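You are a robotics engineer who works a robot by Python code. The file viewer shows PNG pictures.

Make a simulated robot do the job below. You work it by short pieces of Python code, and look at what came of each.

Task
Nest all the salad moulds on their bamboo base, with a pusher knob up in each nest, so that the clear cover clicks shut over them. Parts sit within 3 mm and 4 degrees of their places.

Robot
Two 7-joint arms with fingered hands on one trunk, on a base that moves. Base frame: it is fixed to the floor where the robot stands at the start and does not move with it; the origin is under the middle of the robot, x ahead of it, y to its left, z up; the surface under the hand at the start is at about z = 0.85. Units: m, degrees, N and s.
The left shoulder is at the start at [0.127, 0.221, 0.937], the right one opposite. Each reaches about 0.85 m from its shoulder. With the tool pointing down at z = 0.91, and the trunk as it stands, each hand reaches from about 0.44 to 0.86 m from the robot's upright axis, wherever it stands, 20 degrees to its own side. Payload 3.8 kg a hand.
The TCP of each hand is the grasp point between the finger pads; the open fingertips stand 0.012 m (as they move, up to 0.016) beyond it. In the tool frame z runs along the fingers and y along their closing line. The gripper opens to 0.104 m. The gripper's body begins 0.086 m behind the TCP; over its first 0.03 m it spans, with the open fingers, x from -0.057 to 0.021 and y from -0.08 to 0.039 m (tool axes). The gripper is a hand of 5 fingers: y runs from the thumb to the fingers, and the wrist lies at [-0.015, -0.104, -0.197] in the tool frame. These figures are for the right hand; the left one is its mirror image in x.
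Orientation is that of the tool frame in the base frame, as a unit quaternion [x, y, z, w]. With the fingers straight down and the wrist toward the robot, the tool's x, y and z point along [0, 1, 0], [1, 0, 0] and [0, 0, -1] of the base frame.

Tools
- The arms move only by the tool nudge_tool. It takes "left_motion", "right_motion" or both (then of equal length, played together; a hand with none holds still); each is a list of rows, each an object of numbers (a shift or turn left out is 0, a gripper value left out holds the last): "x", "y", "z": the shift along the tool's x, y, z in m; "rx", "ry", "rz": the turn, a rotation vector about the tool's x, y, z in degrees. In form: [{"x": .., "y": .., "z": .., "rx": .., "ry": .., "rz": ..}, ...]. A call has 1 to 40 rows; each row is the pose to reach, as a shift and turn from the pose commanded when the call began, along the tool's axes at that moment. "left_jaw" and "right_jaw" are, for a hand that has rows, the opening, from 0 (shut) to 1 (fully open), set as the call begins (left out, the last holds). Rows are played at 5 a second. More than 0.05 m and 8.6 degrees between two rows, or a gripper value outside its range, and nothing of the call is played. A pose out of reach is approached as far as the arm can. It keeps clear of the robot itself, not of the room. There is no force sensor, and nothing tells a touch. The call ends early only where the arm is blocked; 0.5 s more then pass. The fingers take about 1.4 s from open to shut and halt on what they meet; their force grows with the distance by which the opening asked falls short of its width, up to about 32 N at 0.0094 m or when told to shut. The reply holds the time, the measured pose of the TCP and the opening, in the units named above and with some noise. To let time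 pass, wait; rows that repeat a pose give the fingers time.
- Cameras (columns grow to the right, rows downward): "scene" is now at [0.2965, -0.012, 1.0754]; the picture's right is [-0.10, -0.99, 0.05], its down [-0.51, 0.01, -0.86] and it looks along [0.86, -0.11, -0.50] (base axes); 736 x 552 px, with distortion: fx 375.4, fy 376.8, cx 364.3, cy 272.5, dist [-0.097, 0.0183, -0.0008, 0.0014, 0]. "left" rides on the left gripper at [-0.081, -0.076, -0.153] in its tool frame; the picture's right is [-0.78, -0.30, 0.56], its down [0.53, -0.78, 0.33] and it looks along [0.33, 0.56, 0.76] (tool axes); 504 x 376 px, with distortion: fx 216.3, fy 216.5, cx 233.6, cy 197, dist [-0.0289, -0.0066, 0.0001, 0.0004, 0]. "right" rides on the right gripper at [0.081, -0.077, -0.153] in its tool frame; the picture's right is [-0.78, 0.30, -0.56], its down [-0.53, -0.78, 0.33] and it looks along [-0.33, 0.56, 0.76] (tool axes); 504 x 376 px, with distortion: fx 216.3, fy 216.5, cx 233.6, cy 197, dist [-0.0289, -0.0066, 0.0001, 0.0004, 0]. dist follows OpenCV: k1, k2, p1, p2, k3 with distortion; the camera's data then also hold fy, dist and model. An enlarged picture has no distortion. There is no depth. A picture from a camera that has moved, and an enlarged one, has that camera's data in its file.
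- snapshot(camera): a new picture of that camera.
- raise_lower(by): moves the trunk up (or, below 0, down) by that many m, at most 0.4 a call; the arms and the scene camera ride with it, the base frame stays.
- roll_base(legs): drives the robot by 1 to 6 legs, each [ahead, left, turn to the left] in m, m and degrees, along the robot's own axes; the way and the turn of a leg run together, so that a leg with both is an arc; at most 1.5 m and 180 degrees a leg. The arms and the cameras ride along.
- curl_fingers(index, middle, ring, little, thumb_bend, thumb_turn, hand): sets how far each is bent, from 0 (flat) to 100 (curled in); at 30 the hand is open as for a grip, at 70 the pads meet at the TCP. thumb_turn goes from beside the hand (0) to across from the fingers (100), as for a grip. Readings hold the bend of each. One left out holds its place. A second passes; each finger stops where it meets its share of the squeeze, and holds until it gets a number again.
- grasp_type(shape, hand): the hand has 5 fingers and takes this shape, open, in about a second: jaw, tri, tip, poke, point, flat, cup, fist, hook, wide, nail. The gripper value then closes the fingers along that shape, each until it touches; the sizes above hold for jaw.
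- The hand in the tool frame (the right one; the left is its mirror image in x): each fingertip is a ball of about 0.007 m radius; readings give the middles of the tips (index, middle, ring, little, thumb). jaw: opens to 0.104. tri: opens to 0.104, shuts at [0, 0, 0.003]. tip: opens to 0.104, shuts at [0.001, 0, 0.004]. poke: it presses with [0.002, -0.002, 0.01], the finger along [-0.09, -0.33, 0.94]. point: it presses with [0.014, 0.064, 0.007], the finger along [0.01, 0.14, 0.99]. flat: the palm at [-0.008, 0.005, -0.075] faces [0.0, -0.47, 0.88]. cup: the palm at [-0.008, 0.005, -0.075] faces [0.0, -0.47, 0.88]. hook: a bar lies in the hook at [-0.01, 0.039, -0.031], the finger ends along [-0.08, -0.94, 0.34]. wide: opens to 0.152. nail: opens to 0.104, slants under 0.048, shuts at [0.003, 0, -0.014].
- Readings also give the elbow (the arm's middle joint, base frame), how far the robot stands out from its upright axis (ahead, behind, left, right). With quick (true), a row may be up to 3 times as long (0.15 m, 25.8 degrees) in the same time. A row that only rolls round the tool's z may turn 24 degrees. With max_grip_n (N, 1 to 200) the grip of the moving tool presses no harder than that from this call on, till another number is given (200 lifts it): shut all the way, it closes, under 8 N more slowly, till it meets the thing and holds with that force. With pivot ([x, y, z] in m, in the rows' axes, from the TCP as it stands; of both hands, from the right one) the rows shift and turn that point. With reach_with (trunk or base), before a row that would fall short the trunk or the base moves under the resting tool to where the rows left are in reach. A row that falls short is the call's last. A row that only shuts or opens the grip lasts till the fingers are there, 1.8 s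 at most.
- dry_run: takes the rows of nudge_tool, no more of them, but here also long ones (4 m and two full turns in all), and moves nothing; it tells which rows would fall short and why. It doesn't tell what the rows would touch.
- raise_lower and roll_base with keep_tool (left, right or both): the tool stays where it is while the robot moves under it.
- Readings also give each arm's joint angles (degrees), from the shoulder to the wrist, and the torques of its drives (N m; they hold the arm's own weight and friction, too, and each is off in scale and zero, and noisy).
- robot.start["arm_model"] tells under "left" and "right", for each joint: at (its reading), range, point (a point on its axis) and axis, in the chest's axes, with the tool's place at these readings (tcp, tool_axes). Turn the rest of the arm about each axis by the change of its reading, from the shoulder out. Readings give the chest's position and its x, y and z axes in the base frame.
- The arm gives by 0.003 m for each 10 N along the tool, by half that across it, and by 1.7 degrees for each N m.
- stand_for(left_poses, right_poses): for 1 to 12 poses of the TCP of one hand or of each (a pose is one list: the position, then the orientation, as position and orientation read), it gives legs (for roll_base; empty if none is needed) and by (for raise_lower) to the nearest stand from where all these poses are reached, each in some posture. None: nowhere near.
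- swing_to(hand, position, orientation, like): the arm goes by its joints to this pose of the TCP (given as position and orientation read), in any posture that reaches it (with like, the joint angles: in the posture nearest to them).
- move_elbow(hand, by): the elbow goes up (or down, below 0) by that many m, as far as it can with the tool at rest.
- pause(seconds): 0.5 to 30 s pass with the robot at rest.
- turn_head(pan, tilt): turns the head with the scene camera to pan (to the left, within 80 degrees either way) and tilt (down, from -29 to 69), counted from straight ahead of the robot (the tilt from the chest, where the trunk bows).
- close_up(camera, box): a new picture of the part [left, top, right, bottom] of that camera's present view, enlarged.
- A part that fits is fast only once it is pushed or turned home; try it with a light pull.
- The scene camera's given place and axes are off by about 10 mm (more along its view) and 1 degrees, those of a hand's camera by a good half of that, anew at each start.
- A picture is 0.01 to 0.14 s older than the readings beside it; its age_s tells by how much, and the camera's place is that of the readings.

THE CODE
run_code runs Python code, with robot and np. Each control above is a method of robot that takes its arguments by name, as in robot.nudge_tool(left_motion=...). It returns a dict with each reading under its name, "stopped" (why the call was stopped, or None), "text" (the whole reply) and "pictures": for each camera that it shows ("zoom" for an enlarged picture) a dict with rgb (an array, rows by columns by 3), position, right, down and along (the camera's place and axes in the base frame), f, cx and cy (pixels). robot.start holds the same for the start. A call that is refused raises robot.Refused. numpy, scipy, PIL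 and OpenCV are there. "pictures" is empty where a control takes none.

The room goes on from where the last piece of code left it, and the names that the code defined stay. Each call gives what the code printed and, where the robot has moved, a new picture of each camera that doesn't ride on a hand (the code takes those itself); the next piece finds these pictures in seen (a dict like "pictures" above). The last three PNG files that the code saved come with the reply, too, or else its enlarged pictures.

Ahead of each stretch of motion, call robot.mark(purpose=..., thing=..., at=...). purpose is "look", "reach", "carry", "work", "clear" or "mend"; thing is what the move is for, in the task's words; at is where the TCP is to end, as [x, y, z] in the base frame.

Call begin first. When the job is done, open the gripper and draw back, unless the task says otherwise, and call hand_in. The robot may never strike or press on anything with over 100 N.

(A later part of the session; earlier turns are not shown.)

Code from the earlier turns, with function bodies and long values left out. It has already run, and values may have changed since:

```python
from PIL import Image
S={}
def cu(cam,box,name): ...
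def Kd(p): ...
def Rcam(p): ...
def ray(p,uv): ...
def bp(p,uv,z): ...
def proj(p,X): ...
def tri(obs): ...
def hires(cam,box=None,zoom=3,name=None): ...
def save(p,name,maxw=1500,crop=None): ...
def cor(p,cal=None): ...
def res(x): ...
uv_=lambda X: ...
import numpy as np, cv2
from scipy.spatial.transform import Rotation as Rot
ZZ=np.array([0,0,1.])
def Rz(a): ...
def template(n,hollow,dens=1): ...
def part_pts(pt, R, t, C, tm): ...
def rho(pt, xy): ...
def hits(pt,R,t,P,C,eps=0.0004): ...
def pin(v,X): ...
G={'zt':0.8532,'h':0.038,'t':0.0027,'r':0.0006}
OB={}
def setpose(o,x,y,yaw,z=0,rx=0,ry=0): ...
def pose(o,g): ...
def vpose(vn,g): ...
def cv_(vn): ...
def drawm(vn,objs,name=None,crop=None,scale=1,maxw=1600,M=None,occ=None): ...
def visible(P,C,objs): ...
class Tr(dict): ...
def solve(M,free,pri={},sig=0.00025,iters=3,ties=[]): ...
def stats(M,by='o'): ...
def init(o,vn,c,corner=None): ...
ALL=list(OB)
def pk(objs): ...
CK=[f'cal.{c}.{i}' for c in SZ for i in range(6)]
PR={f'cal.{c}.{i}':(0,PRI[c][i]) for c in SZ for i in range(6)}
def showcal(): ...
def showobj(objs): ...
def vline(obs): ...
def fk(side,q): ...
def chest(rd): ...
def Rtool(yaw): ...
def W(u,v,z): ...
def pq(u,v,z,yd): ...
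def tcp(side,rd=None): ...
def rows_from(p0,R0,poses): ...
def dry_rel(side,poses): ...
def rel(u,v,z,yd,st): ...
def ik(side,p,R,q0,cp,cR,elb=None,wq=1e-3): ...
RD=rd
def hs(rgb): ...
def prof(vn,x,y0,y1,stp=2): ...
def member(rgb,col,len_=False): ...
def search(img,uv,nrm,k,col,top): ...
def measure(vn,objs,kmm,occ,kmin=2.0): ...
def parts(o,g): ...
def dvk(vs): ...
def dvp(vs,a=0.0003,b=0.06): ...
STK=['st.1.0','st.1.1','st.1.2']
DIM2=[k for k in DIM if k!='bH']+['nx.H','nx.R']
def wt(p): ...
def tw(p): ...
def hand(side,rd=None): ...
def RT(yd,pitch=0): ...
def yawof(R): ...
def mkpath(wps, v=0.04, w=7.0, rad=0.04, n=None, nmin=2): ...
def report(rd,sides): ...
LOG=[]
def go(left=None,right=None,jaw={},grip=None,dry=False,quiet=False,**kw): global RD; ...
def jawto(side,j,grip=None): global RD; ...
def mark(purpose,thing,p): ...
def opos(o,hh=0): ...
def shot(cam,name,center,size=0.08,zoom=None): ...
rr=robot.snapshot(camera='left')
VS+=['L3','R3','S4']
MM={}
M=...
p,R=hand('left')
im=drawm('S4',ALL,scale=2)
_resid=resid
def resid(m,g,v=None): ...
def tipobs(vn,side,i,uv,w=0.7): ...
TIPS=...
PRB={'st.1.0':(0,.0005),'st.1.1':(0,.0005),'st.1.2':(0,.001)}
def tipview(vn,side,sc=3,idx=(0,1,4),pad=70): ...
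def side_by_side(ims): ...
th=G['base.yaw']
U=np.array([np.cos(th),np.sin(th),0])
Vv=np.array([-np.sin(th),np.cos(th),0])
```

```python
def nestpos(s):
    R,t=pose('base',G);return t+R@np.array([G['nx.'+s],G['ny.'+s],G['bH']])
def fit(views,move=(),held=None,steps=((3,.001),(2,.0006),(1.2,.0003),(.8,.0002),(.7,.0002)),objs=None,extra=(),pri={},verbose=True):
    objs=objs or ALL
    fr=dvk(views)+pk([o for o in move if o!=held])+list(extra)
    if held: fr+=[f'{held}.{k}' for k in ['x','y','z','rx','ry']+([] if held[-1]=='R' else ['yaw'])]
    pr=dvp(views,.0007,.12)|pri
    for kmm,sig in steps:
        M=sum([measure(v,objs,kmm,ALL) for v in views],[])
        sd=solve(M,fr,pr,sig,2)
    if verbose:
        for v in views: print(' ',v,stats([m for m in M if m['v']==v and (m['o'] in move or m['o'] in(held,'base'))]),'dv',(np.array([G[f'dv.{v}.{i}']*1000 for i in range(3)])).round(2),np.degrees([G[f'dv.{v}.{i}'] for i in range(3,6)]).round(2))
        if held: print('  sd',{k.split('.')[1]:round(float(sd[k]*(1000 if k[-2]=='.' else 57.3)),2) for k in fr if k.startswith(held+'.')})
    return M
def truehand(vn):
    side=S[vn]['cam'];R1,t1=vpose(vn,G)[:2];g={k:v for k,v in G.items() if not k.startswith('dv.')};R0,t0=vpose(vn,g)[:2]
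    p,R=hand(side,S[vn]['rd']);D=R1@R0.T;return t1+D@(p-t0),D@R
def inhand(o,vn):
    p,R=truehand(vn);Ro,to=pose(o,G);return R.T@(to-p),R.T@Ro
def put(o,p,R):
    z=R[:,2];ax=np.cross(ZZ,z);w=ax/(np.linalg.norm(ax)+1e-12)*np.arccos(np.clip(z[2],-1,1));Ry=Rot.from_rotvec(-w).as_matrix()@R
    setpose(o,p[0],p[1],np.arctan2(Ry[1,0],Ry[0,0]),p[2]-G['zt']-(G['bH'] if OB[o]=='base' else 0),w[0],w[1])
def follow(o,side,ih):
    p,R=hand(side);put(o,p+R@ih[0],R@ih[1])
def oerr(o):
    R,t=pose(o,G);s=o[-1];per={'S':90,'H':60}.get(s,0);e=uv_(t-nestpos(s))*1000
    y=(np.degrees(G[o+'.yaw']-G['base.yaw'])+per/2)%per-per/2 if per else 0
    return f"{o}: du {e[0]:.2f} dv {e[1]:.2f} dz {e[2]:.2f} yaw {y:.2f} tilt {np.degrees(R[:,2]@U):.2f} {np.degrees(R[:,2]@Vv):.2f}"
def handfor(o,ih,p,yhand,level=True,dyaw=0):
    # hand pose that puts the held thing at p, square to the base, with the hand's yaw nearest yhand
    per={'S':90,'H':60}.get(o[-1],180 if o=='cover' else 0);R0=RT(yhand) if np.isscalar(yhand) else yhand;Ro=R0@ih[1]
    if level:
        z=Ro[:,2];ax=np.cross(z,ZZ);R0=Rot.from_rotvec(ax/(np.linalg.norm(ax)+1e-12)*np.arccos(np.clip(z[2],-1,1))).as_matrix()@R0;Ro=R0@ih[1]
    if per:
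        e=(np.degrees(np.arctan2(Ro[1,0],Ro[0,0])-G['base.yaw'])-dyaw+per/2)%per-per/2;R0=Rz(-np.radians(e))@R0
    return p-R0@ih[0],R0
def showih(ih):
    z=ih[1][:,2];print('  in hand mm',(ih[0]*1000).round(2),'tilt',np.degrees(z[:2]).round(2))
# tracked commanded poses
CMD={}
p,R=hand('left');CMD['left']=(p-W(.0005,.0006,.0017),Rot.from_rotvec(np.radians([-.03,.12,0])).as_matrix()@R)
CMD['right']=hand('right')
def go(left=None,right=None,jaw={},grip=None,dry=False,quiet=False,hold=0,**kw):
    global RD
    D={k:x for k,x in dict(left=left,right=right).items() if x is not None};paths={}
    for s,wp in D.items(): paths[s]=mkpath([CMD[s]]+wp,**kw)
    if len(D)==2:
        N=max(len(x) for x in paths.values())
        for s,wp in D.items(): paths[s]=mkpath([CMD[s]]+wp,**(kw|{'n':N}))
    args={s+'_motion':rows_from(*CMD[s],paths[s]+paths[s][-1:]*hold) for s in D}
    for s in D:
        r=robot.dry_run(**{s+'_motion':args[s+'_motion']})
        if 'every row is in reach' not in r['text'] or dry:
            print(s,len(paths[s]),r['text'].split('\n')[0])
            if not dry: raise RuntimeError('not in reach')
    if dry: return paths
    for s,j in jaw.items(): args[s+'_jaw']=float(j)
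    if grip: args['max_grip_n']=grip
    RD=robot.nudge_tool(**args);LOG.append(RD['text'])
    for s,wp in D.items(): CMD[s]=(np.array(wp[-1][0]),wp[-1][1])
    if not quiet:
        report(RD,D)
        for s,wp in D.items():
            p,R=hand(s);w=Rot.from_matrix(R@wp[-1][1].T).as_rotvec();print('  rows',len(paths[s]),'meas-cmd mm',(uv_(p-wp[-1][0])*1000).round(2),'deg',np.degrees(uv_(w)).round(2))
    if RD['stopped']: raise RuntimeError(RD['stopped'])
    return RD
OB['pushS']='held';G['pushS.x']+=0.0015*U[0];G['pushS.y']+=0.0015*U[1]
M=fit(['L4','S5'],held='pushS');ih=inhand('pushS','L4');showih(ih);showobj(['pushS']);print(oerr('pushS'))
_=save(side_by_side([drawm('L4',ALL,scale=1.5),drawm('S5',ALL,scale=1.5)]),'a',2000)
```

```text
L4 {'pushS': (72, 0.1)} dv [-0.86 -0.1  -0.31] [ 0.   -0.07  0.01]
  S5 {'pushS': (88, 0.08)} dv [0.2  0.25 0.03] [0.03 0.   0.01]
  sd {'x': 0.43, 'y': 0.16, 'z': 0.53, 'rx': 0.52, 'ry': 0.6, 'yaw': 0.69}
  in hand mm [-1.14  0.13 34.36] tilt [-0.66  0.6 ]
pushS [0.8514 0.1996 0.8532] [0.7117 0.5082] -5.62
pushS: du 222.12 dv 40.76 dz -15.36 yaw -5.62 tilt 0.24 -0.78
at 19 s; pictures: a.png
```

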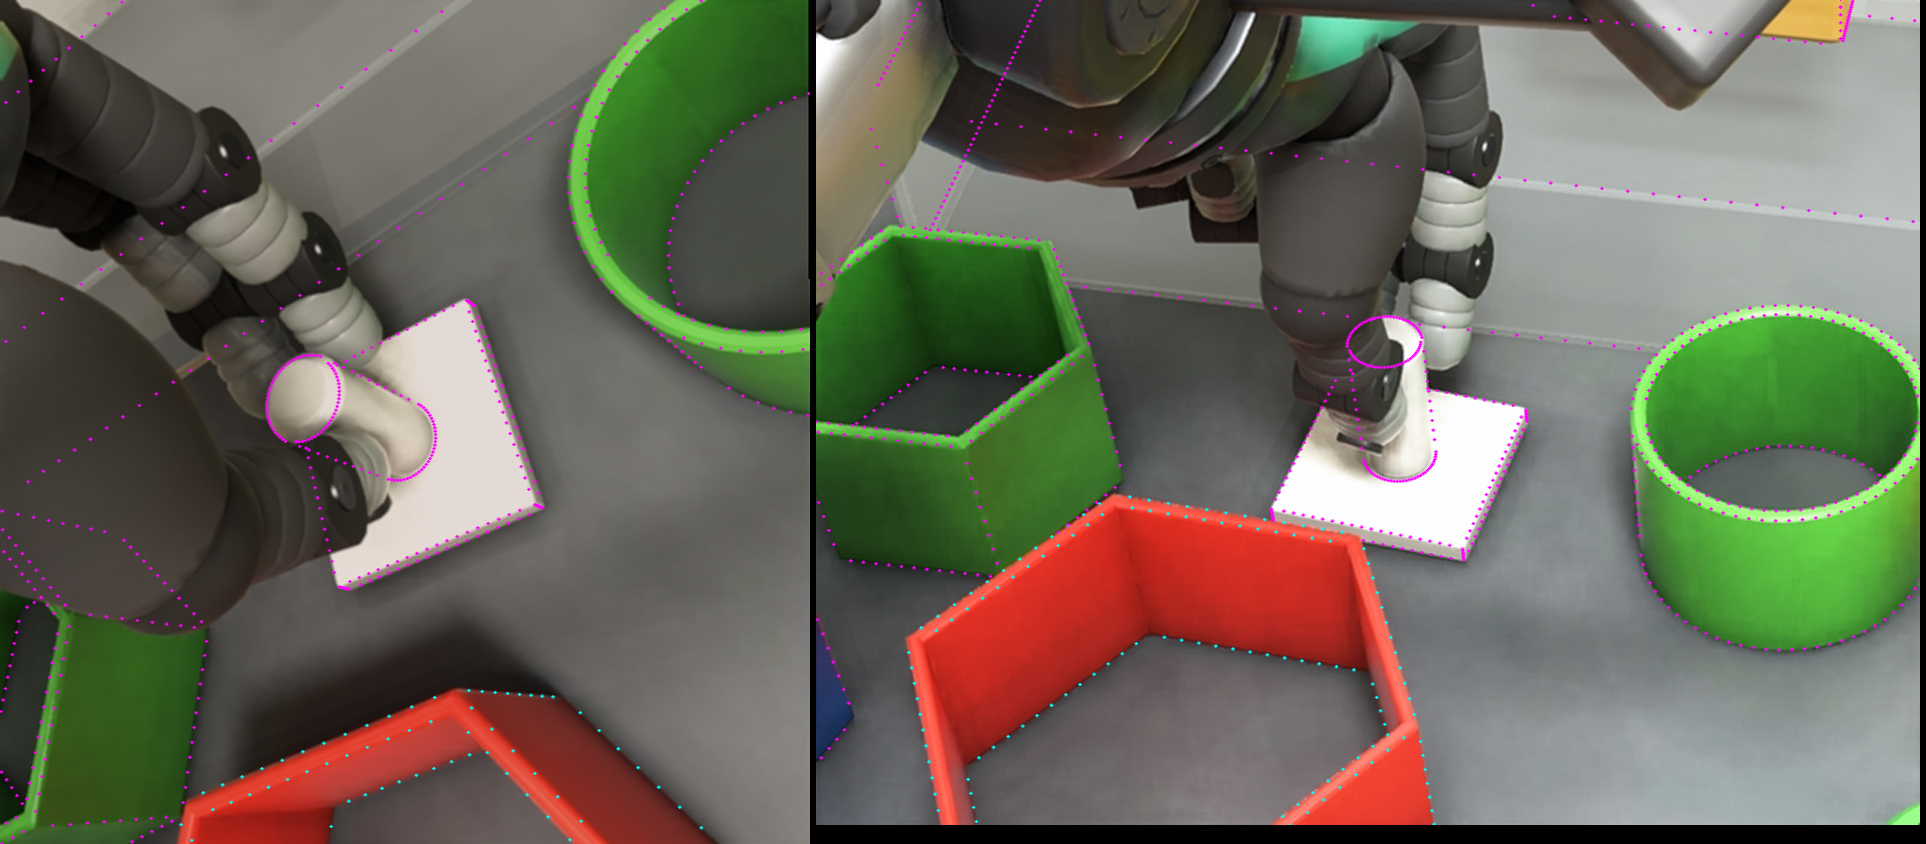

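```python
pf,Rf=handfor('pushS',ih,nestpos('S'),0,level=False);p0,R0=CMD['left']
mark('carry','square pusher',pf)
go(left=[(p0+ZZ*0.062,R0),(np.r_[pf[:2],p0[2]+0.058],Rf),(pf+ZZ*0.006,Rf,0.015)],rad=[0.025,0.03])
follow('pushS','left',ih)
shot('left','L5',nestpos('S')+ZZ*.02,[.06,.08,.03]);shot('scene','S6',nestpos('S')+ZZ*.02,[.065,.12,.03])
M=fit(['L5','S6'],held='pushS');ih=inhand('pushS','L5');showih(ih);print(oerr('pushS'))
_=save(side_by_side([drawm('L5',ALL,scale=1),drawm('S6',ALL,scale=1)]),'a',2000)
```

```text
t 22.2 stopped: None
left uv [0.4892 0.4705 0.9086] h 56.3 yaw 5.76 tilt [-0.1   0.06] w 0.0077 elbow [0.128 0.636 0.978] q [-9.2, 17.7, -22.5, 136.9, -9.3, -88.3, 33.7]
  rows 12 meas-cmd mm [-0.1   1.94 -0.35] deg [0.06 0.1  0.11]
  L5 {'pushS': (35, 0.07), 'base': (413, 0.04)} dv [ 0.53  0.36 -0.69] [-0.02 -0.01 -0.  ]
  S6 {'pushS': (49, 0.09), 'base': (365, 0.04)} dv [ 0.01  0.04 -0.13] [ 0.03  0.02 -0.02]
  sd {'x': 0.85, 'y': 0.24, 'z': 1.65, 'rx': 0.91, 'ry': 1.52, 'yaw': 0.89}
  in hand mm [ 1.18  3.95 37.04] tilt [-3.94 -0.19]
pushS: du 2.58 dv 4.21 dz 3.09 yaw -3.97 tilt 0.31 -4.01
at 22 s; pictures: scene, a.png
```

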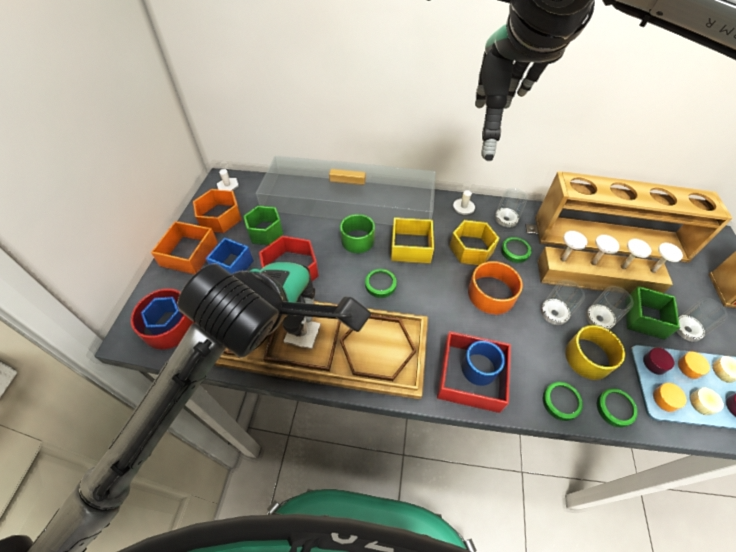

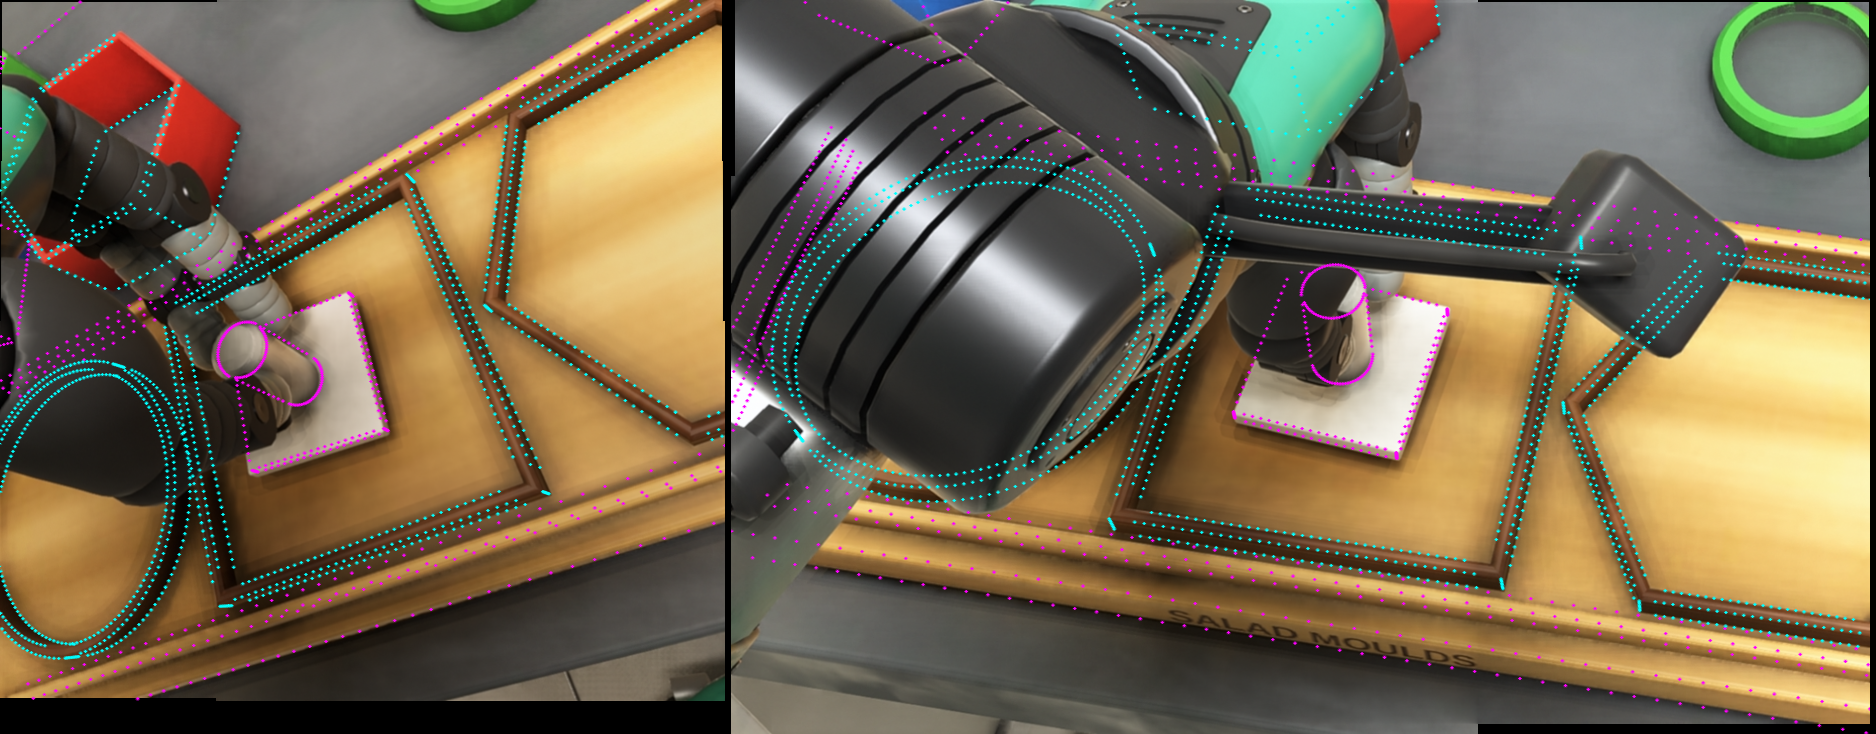

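```python
_search=search
def search(img,uv,nrm,k,col,top,cre=None):
    if col!='white': return _search(img,uv,nrm,k,col,top)
    st=0.5;s=np.arange(-np.ceil(k)-4,np.ceil(k)+4.01,st);tg=np.c_[-nrm[:,1],nrm[:,0]];prof=0
    for o in (-2,-1,0,1,2):
        q=uv[:,None,:]+s[None,:,None]*nrm[:,None,:]+o*0.8*tg[:,None,:]
        prof=prof+cv2.remap(img,q[...,0].astype(np.float32),q[...,1].astype(np.float32),cv2.INTER_LINEAR,borderMode=cv2.BORDER_CONSTANT).astype(np.float32)/5
    valid=prof.sum(-1).min(1)>3;j=2;J=5
    g=np.zeros(prof.shape[:2]);g[:,j:-j]=np.linalg.norm(prof[:,2*j:]-prof[:,:-2*j],axis=-1)
    h,sa,mx=hs(prof);lum=prof.mean(-1);I=lambda a:np.roll(a,J,1);O=lambda a:np.roll(a,-J,1);c01=lambda a:np.clip(a,0,1)
    wi=c01((.30-I(sa))/.08)
    a1=g*wi*c01((I(lum)-135)/25)*c01((I(lum)-O(lum))/25)           # bright against darker
    a2=np.maximum(g,30)*c01((.42-I(sa))/.08)*c01((O(sa)-I(sa)-.12)/.1)*c01((O(sa)-.38)/.08)*c01((I(lum)-60)/20)  # grey against colour
    grey=c01((.3-O(sa))/.08)
    sc=np.where(cre[:,None],a1*c01((.42-O(sa))/.08),np.where(top[:,None],np.maximum(a1,a2*c01((I(lum)-120)/20)),np.maximum(a2,a1*grey*c01((125-O(lum))/20)*c01((.2-O(sa))/.05))))
    pk=(g>=np.roll(g,1,1))&(g>=np.roll(g,-1,1))
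    sc=np.minimum(sc,120)*pk*(abs(s)<=k)*(1-0.5*(s/k)**2)
    i=sc.argmax(1);ar=np.arange(len(i));best=sc[ar,i];i=np.clip(i,j+1,len(s)-j-2)
    a,b,c=g[ar,i-j],g[ar,i],g[ar,i+j];den=a-2*b+c
    d=s[i]+np.clip(np.where(den<-1e-6,0.5*(a-c)/np.where(den<-1e-6,den,-1),0),-.7,.7)
    return d,valid&(best>14),best
def measure(vn,objs,kmm,occ,kmin=2.0):
    v=vpose(vn,G);img=S[vn]['rgb'];H,W_=img.shape[:2];out=[]
    for o in objs:
        R,t=pose(o,G)
        for ip,pt in enumerate(parts(o,G)):
            if pt['col'] is None: continue
            tm=template(pt['n'],bool(pt.get('t')),pt.get('dens',1));P,ns,T,sil,cre=part_pts(pt,R,t,v[1],tm)
            uv,z=pin(v,P);usec=cre if pt.get('clear') else cre&(tm[:,3]==1) if (pt['col']=='white' and ip==0) else False
            ok=(sil|usec)&(z>0.03)&(uv[:,0]>5)&(uv[:,1]>5)&(uv[:,0]<W_-5)&(uv[:,1]<H-5)
            if pt.get('nobottom') or pt.get('clear'): ok&=tm[:,3]>0
            if pt.get('nest') or (pt['col']=='white' and ip==0): ok&=tm[:,13]==0
            if not ok.any(): continue
            ok[ok]=visible(P[ok]+ns[ok]*0.0002*~cre[ok,None],v[1],occ)
            if ok.sum()<3: continue
            P,ns,T,uv,z,tm,cre=P[ok],ns[ok],T[ok],uv[ok],z[ok],tm[ok],cre[ok]
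            if pt['col']=='white' and cre.any():
                no=np.cross(T,P-v[1]);no/=np.linalg.norm(no,axis=1)[:,None];no*=np.sign(((tm[:,4:7]@R.T-ZZ)*no).sum(1))[:,None];ns=np.where(cre[:,None],no,ns)
            tg=pin(v,P+T*1e-4)[0]-uv;tg/=np.linalg.norm(tg,axis=1)[:,None];nr=np.c_[-tg[:,1],tg[:,0]]
            dn=((pin(v,P+ns*1e-4)[0]-uv)*nr).sum(1)/1e-4;nr*=np.sign(dn)[:,None];ppm=abs(dn)
            k=max(kmin,kmm*1e-3*np.median(ppm))
            d,g,b=search(img,uv,nr,k,pt['col'],tm[:,3]==1,cre)
            if g.sum()<3: continue
            out.append(dict(v=vn,o=o,ip=ip,tm=tm[g],uv=(uv+nr*d[:,None])[g],nr=nr[g],ppm=ppm[g],n0=len(g),w=np.where(tm[g,3]==0,0.8,1.0)*(0.3 if pt['col']=='any' else 0.7 if pt['col'] in('white','wood') else 1)))
    return out
def zoomview(vn,o,M=None,px=900,pad=0.012):
    R,t=pose(o,G);pt=parts(o,G)[0];a=max(pt['a'],pt.get('b',0))*(1.15 if pt['n']==6 else 1)+pad
    uv=pin(vpose(vn,G),np.array([t+R@[i*a,j*a,h] for i in(-1,1) for j in(-1,1) for h in(0,.039)]))[0]
    cr=np.r_[np.maximum(0,uv.min(0)),uv.max(0)].astype(int);sc=px/max(cr[2]-cr[0],cr[3]-cr[1])
    im=drawm(vn,[o] if M is not None else ALL,crop=cr,scale=sc,occ=ALL)
    for m in (M or []):
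        if m['v']==vn and m['o']==o:
            for q in m['uv']: cv2.circle(im,(int(((q[0]-cr[0]+.5)*sc-.5)*16),int(((q[1]-cr[1]+.5)*sc-.5)*16)),24,(0,255,0),-1,cv2.LINE_AA,4)
    return im
ih0=(np.array([-1.14,0.13,34.36])/1000,Rot.from_matrix(ih[1]).as_matrix())
G['pushS.rx']=G['pushS.ry']=0.;pp=nestpos('S');G['pushS.z']=G['bH']+0.006;G['pushS.x'],G['pushS.y']=(pp+W(0.001,0.002,0))[:2];G['pushS.yaw']=th-np.radians(2)
M=fit(['L5','S6'],held='pushS');ih=inhand('pushS','L5');showih(ih);print(oerr('pushS'))
_=save(side_by_side([zoomview('L5','pushS',M),zoomview('S6','pushS',M)]),'a',2000)
```

```text
L5 {'pushS': (51, 0.02), 'base': (413, 0.04)} dv [ 0.55  0.37 -0.67] [-0.02 -0.02 -0.  ]
  S6 {'pushS': (90, 0.05), 'base': (363, 0.04)} dv [ 0.01  0.04 -0.12] [ 0.03  0.02 -0.01]
  sd {'x': 0.43, 'y': 0.18, 'z': 0.86, 'rx': 0.68, 'ry': 0.83, 'yaw': 0.43}
  in hand mm [-0.45  1.32 32.99] tilt [-2.78 -0.1 ]
pushS: du 0.14 dv 2.31 dz 7.13 yaw -3.88 tilt 0.28 -2.85
at 22 s; pictures: a.png
```

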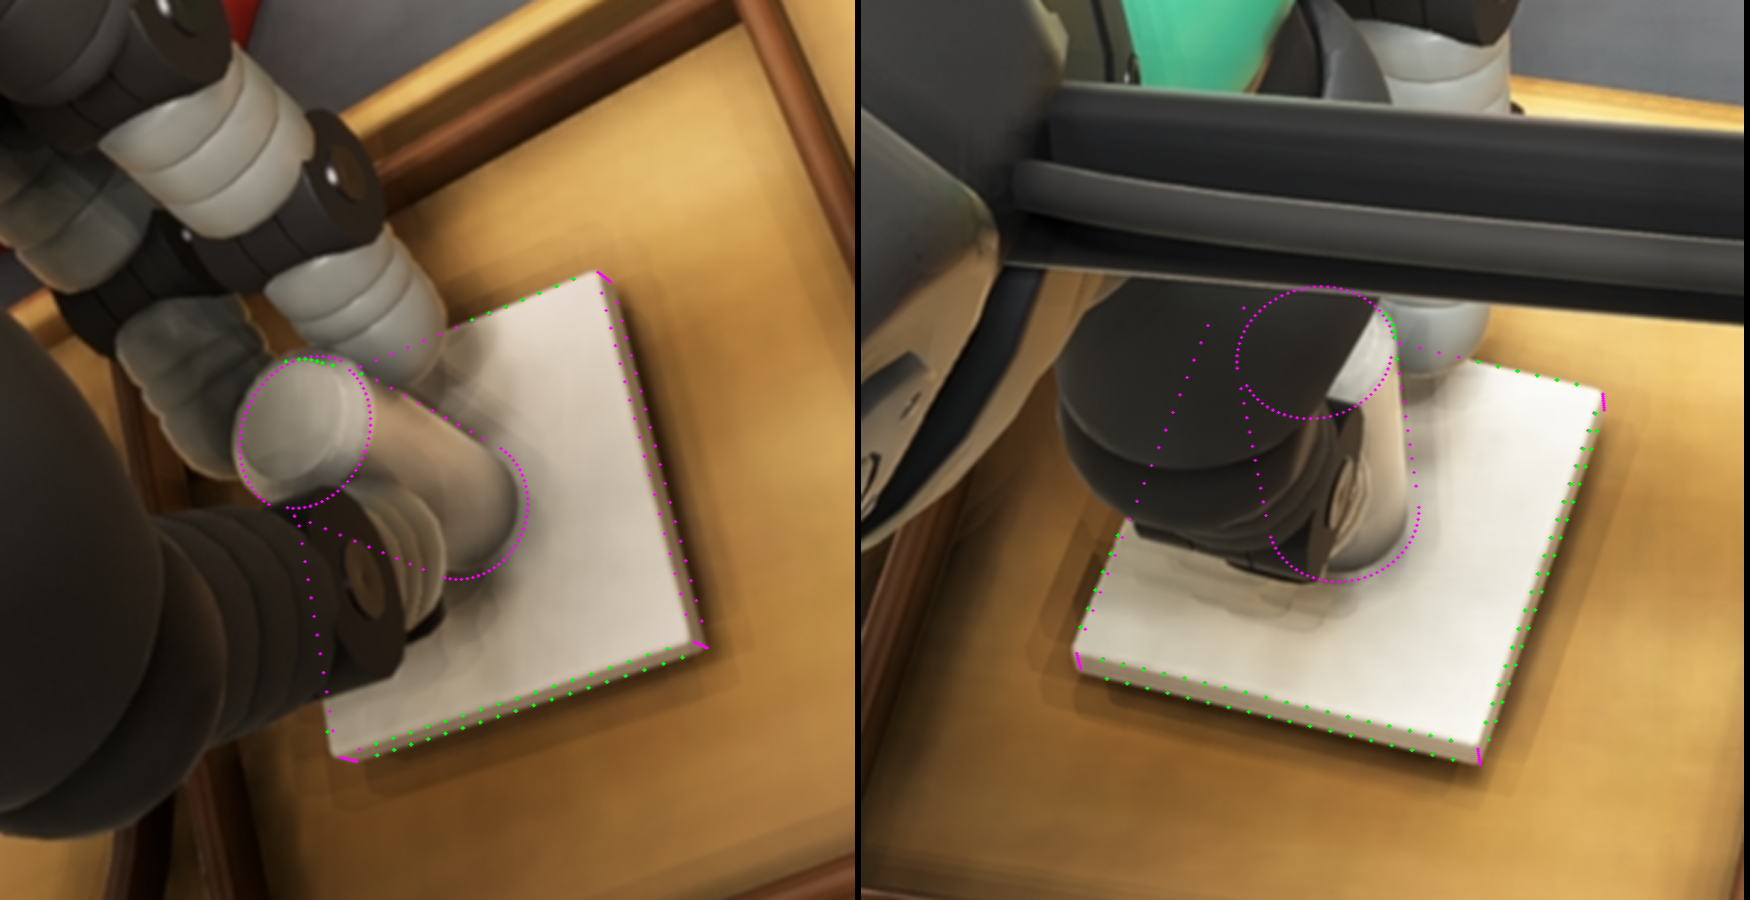

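```python
def corr(o,side,tgt,level=1.0,dyaw=0):
    # commanded pose that moves the held thing from its fitted pose to tgt
    Ro,to=pose(o,G);z=Ro[:,2];ax=np.cross(z,ZZ);D=Rot.from_rotvec(level*ax/(np.linalg.norm(ax)+1e-12)*np.arccos(np.clip(z[2],-1,1))).as_matrix()
    per={'S':90,'H':60}.get(o[-1],180 if o=='cover' else 0)
    if per:
        R2=D@Ro;e=(np.degrees(np.arctan2(R2[1,0],R2[0,0])-G['base.yaw'])-dyaw+per/2)%per-per/2;D=Rz(-np.radians(e))@D
    p,R=CMD[side];return tgt+D@(p-to),D@R
p,R=corr('pushS','left',nestpos('S')+W(0,0,0.0003),level=0.7)
go(left=[(p+ZZ*0.003,R),(p,R,0.003)],v=0.006,w=3,rad=0.002)
follow('pushS','left',ih);print('pred',oerr('pushS'))
shot('left','L6',nestpos('S')+ZZ*.02,[.06,.08,.03]);shot('scene','S7',nestpos('S')+ZZ*.02,[.065,.12,.03])
M=fit(['L6','S7'],held='pushS',steps=((1.5,.0005),(1.2,.0003),(.8,.0002),(.7,.0002)));ih=inhand('pushS','L6');showih(ih);print(oerr('pushS'))
_=save(side_by_side([zoomview('L6','pushS',M),zoomview('S7','pushS',M)]),'a',2000)
```

```text
t 23.8 stopped: None
left uv [0.488  0.4681 0.9033] h 51.0 yaw 9.17 tilt [ 0.12 -1.9 ] w 0.0098 elbow [0.12  0.627 0.976] q [-10.7, 16.4, -22.4, 136.2, -11.3, -86.8, 37.0]
  rows 3 meas-cmd mm [-1.05  0.79  1.16] deg [ 0.07  0.2  -0.36]
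pred pushS: du -0.10 dv -0.60 dz 1.76 yaw -0.49 tilt 0.23 -0.86
  L6 {'pushS': (64, 0.1), 'base': (390, 0.03)} dv [0.2  0.47 0.09] [0.04 0.03 0.04]
  S7 {'pushS': (65, 0.06), 'base': (340, 0.05)} dv [ 0.05 -0.01 -0.2 ] [ 0.02  0.01 -0.03]
  sd {'x': 0.41, 'y': 0.21, 'z': 0.8, 'rx': 0.71, 'ry': 0.74, 'yaw': 0.54}
  in hand mm [ 0.71  2.62 33.91] tilt [-2.39 -2.  ]
pushS: du 0.73 dv 0.65 dz 0.45 yaw 1.61 tilt -1.72 -0.76
at 24 s; pictures: scene, a.png
```

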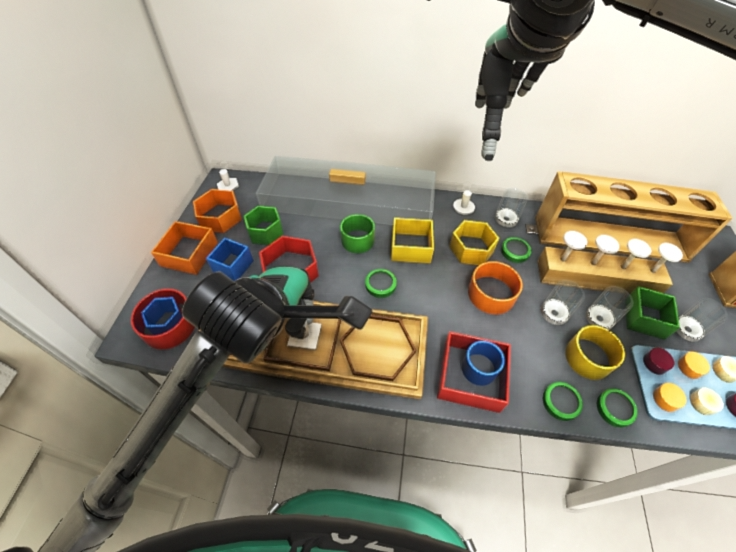

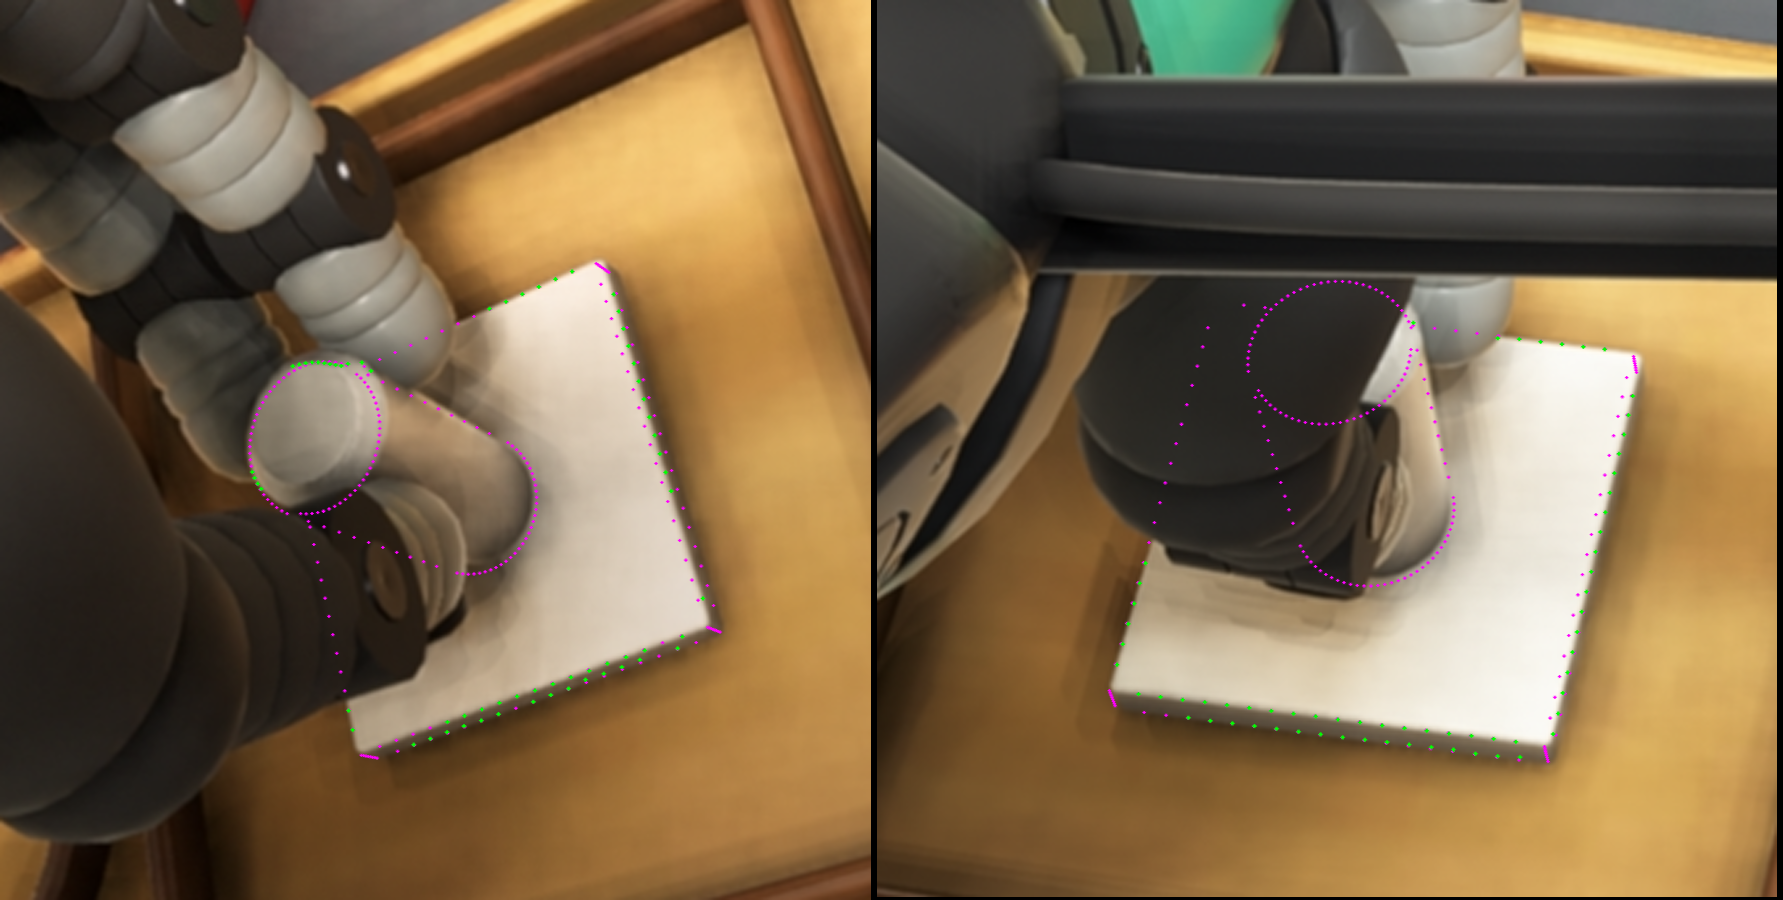

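```python
import inspect
_measure=measure
def measure(vn,objs,kmm,occ,kmin=2.0):
    out=[]
    for m in _measure(vn,objs,kmm,occ,kmin):
        if m['o'].startswith('push') and m['ip']==0 and OB[m['o']]!='table':
            k=m['tm'][:,3]==1
            if k.sum()<3: continue
            m={a:(b[k] if a in('tm','uv','nr','ppm','w') else b) for a,b in m.items()}
        out.append(m)
    return out
_s2=search
def search(img,uv,nrm,k,col,top,cre=None):
    if col=='white': cre=np.zeros(len(uv),bool)
    return _s2(img,uv,nrm,k,col,top,cre)
M=fit(['L6','S7'],held='pushS',steps=((1.5,.0005),(1.2,.0003),(.8,.0002),(.7,.0002)),extra=['a.pushS'],pri={'a.pushS':(.0214,.0002),'pushS.z':(G['bH']+.0003,.0007)});ih=inhand('pushS','L6');showih(ih);print(oerr('pushS'),G['a.pushS'])
print(RD['left_fingertips'],RD['left_joint torques'])
for t in LOG[-4:]: print([l for l in t.split('\n') if l.startswith(('left_fingertips','left_joint torques'))])
_=save(side_by_side([zoomview('L6','pushS',M),zoomview('S7','pushS',M)]),'a',2000)
```

```text
L6 {'pushS': (57, 0.03), 'base': (390, 0.03)} dv [0.21 0.47 0.08] [0.04 0.03 0.04]
  S7 {'pushS': (53, 0.04), 'base': (341, 0.04)} dv [ 0.05  0.03 -0.16] [ 0.03  0.01 -0.03]
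  sd {'x': 0.33, 'y': 0.19, 'z': 0.56, 'rx': 0.68, 'ry': 0.86, 'yaw': 0.44}
  in hand mm [ 0.11  2.52 34.01] tilt [-2.2 -1. ]
pushS: du 0.73 dv 0.03 dz 0.37 yaw 1.22 tilt -0.76 -0.41 0.021485180827842242
[[-0.0094, 0.0108, 0.0027], [0.0093, 0.0111, 0.003], [0.025, -0.0048, -0.0653], [0.0369, -0.0053, -0.07], [-0.0005, -0.0113, 0.0025]] [3.45, 0.5, 0.88, 5.72, -0.27, 0.57, 0.03]
['left_fingertips: [[-0.0088, 0.0212, 0.0046], [0.0084, 0.0201, 0.0035], [0.0249, -0.0075, -0.0556], [0.036, -0.0087, -0.0625], [0.0002, -0.0218, 0.0026]]', 'left_joint torques: [12.22, 0.31, 2.39, 7.21, -0.13, 0.93, 0.1]']
['left_fingertips: [[-0.0087, 0.0119, 0.004], [0.0083, 0.012, 0.004], [0.0251, -0.0076, -0.0565], [0.0363, -0.0077, -0.0633], [0.0003, -0.0125, 0.0028]]', 'left_joint torques: [12.59, 0.65, 2.55, 7.0, -0.25, 0.91, 0.04]']
['left_fingertips: [[-0.0093, 0.0112, 0.0042], [0.0093, 0.0111, 0.003], [0.025, -0.0048, -0.0653], [0.0369, -0.0053, -0.07], [-0.0005, -0.0113, 0.0025]]', 'left_joint torques: [4.91, 0.61, 1.61, 6.6, -0.35, 0.84, -0.01]']
['left_fingertips: [[-0.0094, 0.0108, 0.0027], [0.0093, 0.0111, 0.003], [0.025, -0.0048, -0.0653], [0.0369, -0.0053, -0.07], [-0.0005, -0.0113, 0.0025]]', 'left_joint torques: [3.45, 0.5, 0.88, 5.72, -0.27, 0.57, 0.03]']
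at 24 s; pictures: a.png
```

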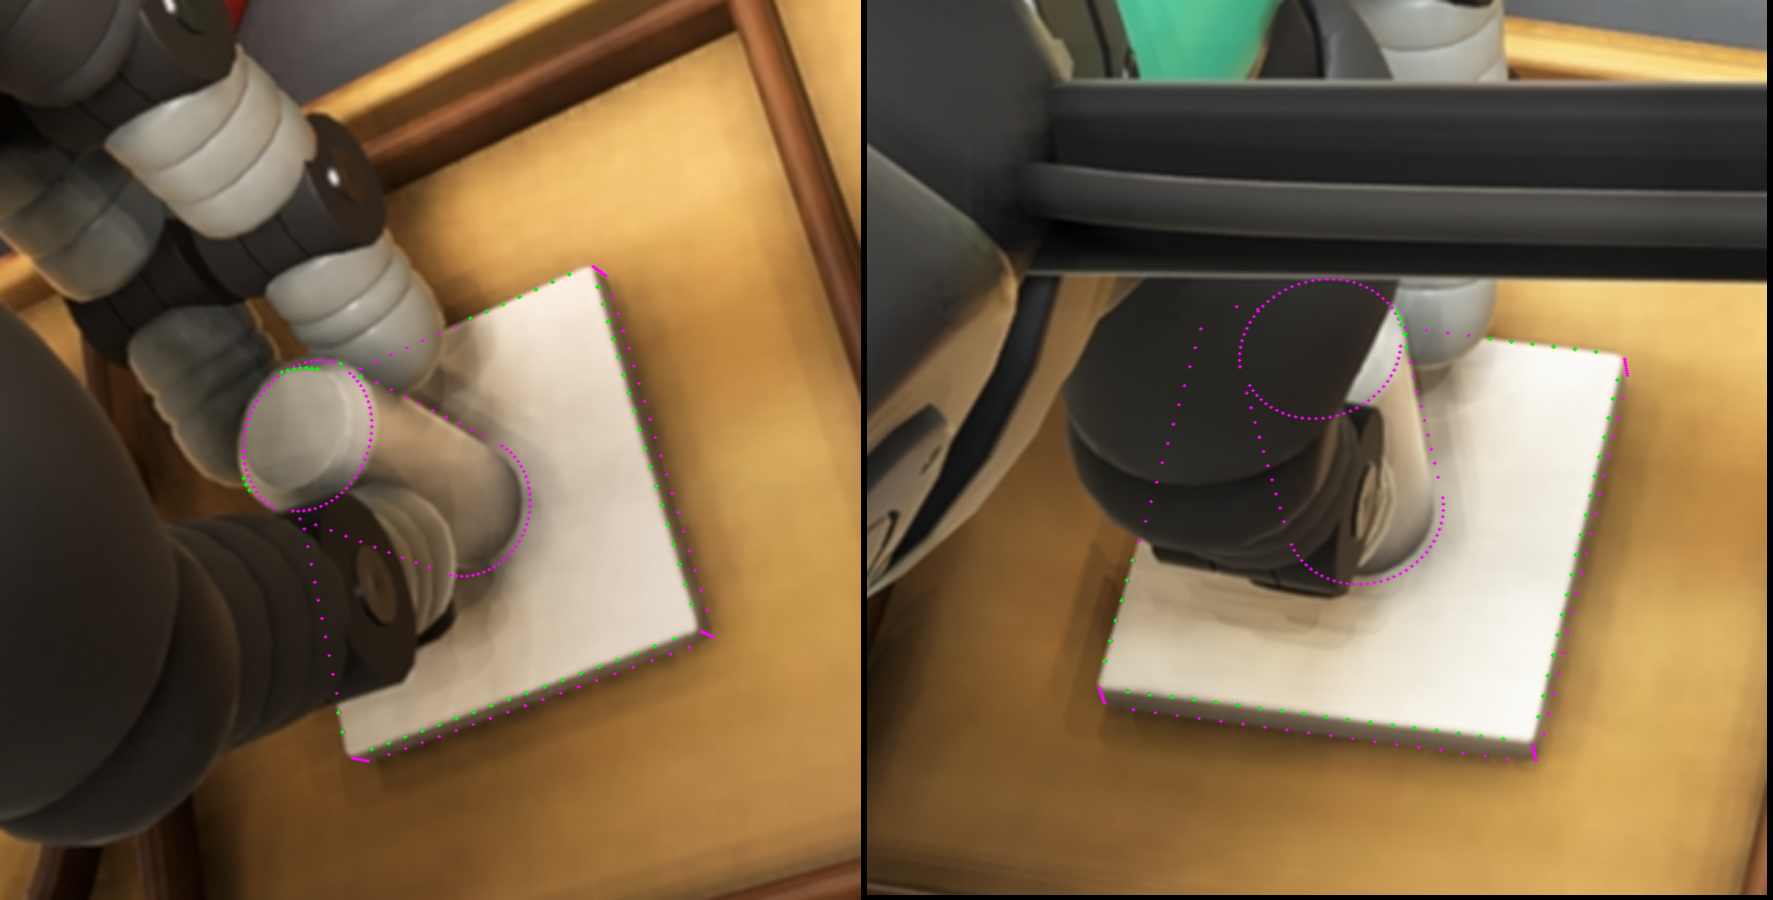

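```python
def go(left=None,right=None,jaw={},grip=None,dry=False,quiet=False,hold=0,wait=0,**kw):
    global RD
    D={k:x for k,x in dict(left=left,right=right).items() if x is not None};paths={}
    for s,wp in D.items(): paths[s]=mkpath([CMD[s]]+wp,**kw)
    if len(D)==2:
        N=max(len(x) for x in paths.values())
        for s,wp in D.items(): paths[s]=mkpath([CMD[s]]+wp,**(kw|{'n':N}))
    args={s+'_motion':rows_from(*CMD[s],[CMD[s]]*wait+paths[s]+paths[s][-1:]*hold) for s in D}
    for s in D:
        r=robot.dry_run(**{s+'_motion':args[s+'_motion']})
        if 'every row is in reach' not in r['text'] or dry:
            print(s,len(paths[s]),r['text'].split('\n')[0])
            if not dry: raise RuntimeError('not in reach')
    if dry: return paths
    for s,j in jaw.items(): args[s+'_jaw']=float(j)
    if grip: args['max_grip_n']=grip
    RD=robot.nudge_tool(**args);LOG.append(RD['text'])
    for s,wp in D.items(): CMD[s]=(np.array(wp[-1][0]),wp[-1][1])
    if not quiet:
        report(RD,D)
        for s,wp in D.items():
            p,R=hand(s);w=Rot.from_matrix(R@wp[-1][1].T).as_rotvec();print('  rows',len(paths[s]),'meas-cmd mm',(uv_(p-wp[-1][0])*1000).round(2),'deg',np.degrees(uv_(w)).round(2),'tq',RD[s+'_joint torques'])
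    if RD['stopped']: raise RuntimeError(RD['stopped'])
    return RD
def oyaw(o,near):
    per={'S':90,'H':60}.get(o[-1],180);y=np.degrees(G[o+'.yaw']-th);return near+(y-near+per/2)%per-per/2
def seat(o):
    R,t=pose(o,G);OB[o]='base';setpose(o,t[0],t[1],G[o+'.yaw'])
def atz(p,h): return np.array([p[0],p[1],G['zt']+h])
def check(objs,name,cams=('scene',),size=None):
    s=objs[0][-1];vs=[]
    for c in cams: shot(c,name+c[0],nestpos(s)+ZZ*.02,size or [.07,.10,.025]);vs.append(name+c[0])
    M=fit(vs,move=objs,steps=((1.5,.0005),(1.1,.0003),(.8,.0002),(.7,.0002)))
    for o in objs: print(oerr(o))
    return M,vs
seat('pushS')
mark('clear','square pusher',CMD['left'][0]+ZZ*.03)
jawto('left',0.3)
y=oyaw('blueS',0);pg=opos('blueS',0.0315);p0,R0=CMD['left']
mark('reach','blue square mould',pg)
go(left=[(atz(p0,.088),R0),(atz(pg,.075),RT(y)),(pg,RT(y),0.012)],jaw={'left':0.64},rad=[.02,.02])
M,vs=check(['pushS'],'c1')
shot('left','L7',opos('blueS',0.02),[.07,.07,.025])
_=save(side_by_side([zoomview(vs[0],'pushS',M,700),drawm('L7',ALL)]),'a',2000)
```

```text
t 25.5 stopped: None
left uv [0.4891 0.4673 0.9012] h 48.9 yaw 9.17 tilt [ 0.12 -1.9 ] w 0.0308 elbow [0.12  0.629 0.977] q [-10.8, 16.5, -22.4, 136.1, -11.3, -86.7, 37.0]
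  tips [[-0.0099, 0.022, 0.0037], [0.0101, 0.0224, 0.004], [0.0001, -0.0241, 0.003]] [58.0, 58.0, 96.0, 96.0, 58.0, 100.0]
t 28.6 stopped: None
left uv [0.6129 0.6349 0.8843] h 32.0 yaw -15.56 tilt [-0.01  0.16] w 0.065 elbow [0.197 0.707 1.009] q [3.9, 31.4, 2.0, 107.1, 37.2, -70.3, -7.2]
  rows 13 meas-cmd mm [2.25 1.71 0.53] deg [ 0.16  0.01 -0.07] tq [8.19, 5.39, 4.54, 6.49, -0.06, 0.84, 0.08]
  c1s {'pushS': (92, 0.08), 'base': (709, 0.03)} dv [-0.02  0.45  0.08] [ 0.06  0.01 -0.01]
pushS: du 0.65 dv -0.01 dz 0.00 yaw 1.18 tilt 0.00 0.00
at 29 s; pictures: scene, a.png
```

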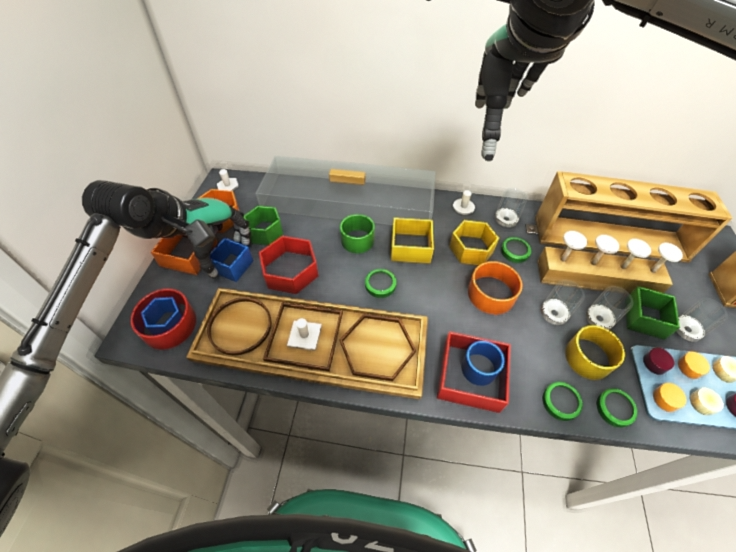

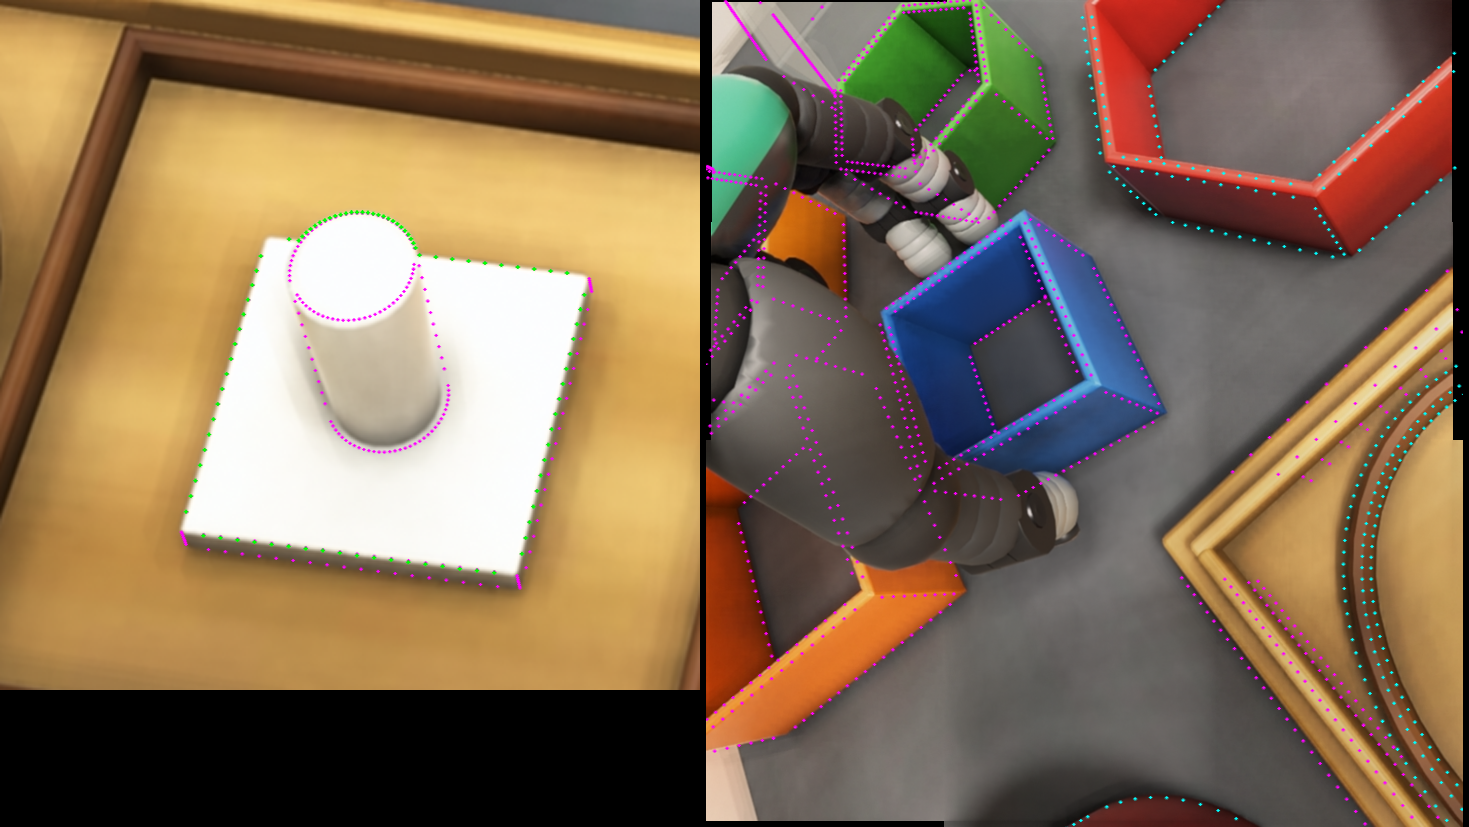

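```python
calS={'scene':np.array([G[f'cal.scene.{i}'] for i in range(6)])}
pB=dict(S['s1']);pB.update({k:S['S2'][k] for k in['position','right','down','along']});pB=cor(pB,calS);pA=cor(S['s1'],calS)
for z in (1.01,1.015,1.02,1.025,1.03):
    print(z,[uv_(X)[:2] for X in bp(pB,[(149,455),(175,443),(199,434)],z)],[uv_(X)[:2] for X in bp(pA,[(0,191),(30,179),(75,167)],z)])
for nm,a,b in [('plate TL',(188,392),(41,126)),('plate TR',(205,389),(72,120)),('plate BR',(215,453),(117,216)),('plate BL',(196,461),(93,227)),('key',(203,444),(97,201))]:
    X,e=tri([(pB,a),(pA,b)]);print(nm,uv_(X),e)
print('corner',vline([('S1',(632,50)),('S1',(654,195)),('L0',(10,365)),('L0',(110,485))]))
print(RD['stands out'],RD['robot x, y, heading'],uv_(np.r_[RD['robot x, y, heading'][:2],0]))
Image.fromarray(cv2.resize(S['s1']['rgb'][90:260,0:170],None,fx=5,fy=5,interpolation=cv2.INTER_CUBIC)).save('a.png')
Image.fromarray(cv2.resize(S['l0']['rgb'][200:376,100:300],None,fx=5,fy=5,interpolation=cv2.INTER_CUBIC)).save('b.png')
```

```text
1.01 [array([0.2067, 0.7752]), array([0.2556, 0.7819]), array([0.3021, 0.7813])] [array([0.2115, 0.9431]), array([0.2568, 0.9842]), array([0.3254, 0.9325])]
1.015 [array([0.2056, 0.7672]), array([0.2539, 0.7739]), array([0.2998, 0.7732])] [array([0.2155, 0.8791]), array([0.2572, 0.917 ]), array([0.3202, 0.8694])]
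1.02 [array([0.2044, 0.7593]), array([0.2522, 0.7658]), array([0.2976, 0.7652])] [array([0.2195, 0.8152]), array([0.2575, 0.8497]), array([0.3151, 0.8063])]
1.025 [array([0.2033, 0.7513]), array([0.2505, 0.7578]), array([0.2953, 0.7572])] [array([0.2234, 0.7512]), array([0.2578, 0.7825]), array([0.3099, 0.7432])]
1.03 [array([0.2021, 0.7434]), array([0.2488, 0.7498]), array([0.2931, 0.7491])] [array([0.2274, 0.6873]), array([0.2582, 0.7152]), array([0.3047, 0.6801])]
plate TL [0.3024 0.8242 1.0829] [array([-0.7,  0.5]), array([ 1. , -0.8])]
plate TR [0.3392 0.8232 1.0792] [array([ 0.5, -0.3]), array([-0.6,  0.5])]
plate BR [0.3374 0.8103 0.9338] [array([-0.,  0.]), array([ 0., -0.])]
plate BL [0.299  0.8166 0.93  ] [array([ 0.5, -0.4]), array([-0.6,  0.6])]
key [0.3194 0.8159 0.9633] [array([ 1.1, -0.8]), array([-1.3,  1.2])]
corner (array([0.8851, 0.8128, 0.    ]), array([ 0.0007, -0.0007,  0.0007, -0.0007]))
[0.628, 0.39, 0.441, 0.434] [0.2476, 0.2626, -23.1] [0.1292 0.337  0.    ]
at 29 s; pictures: a.png, b.png
```

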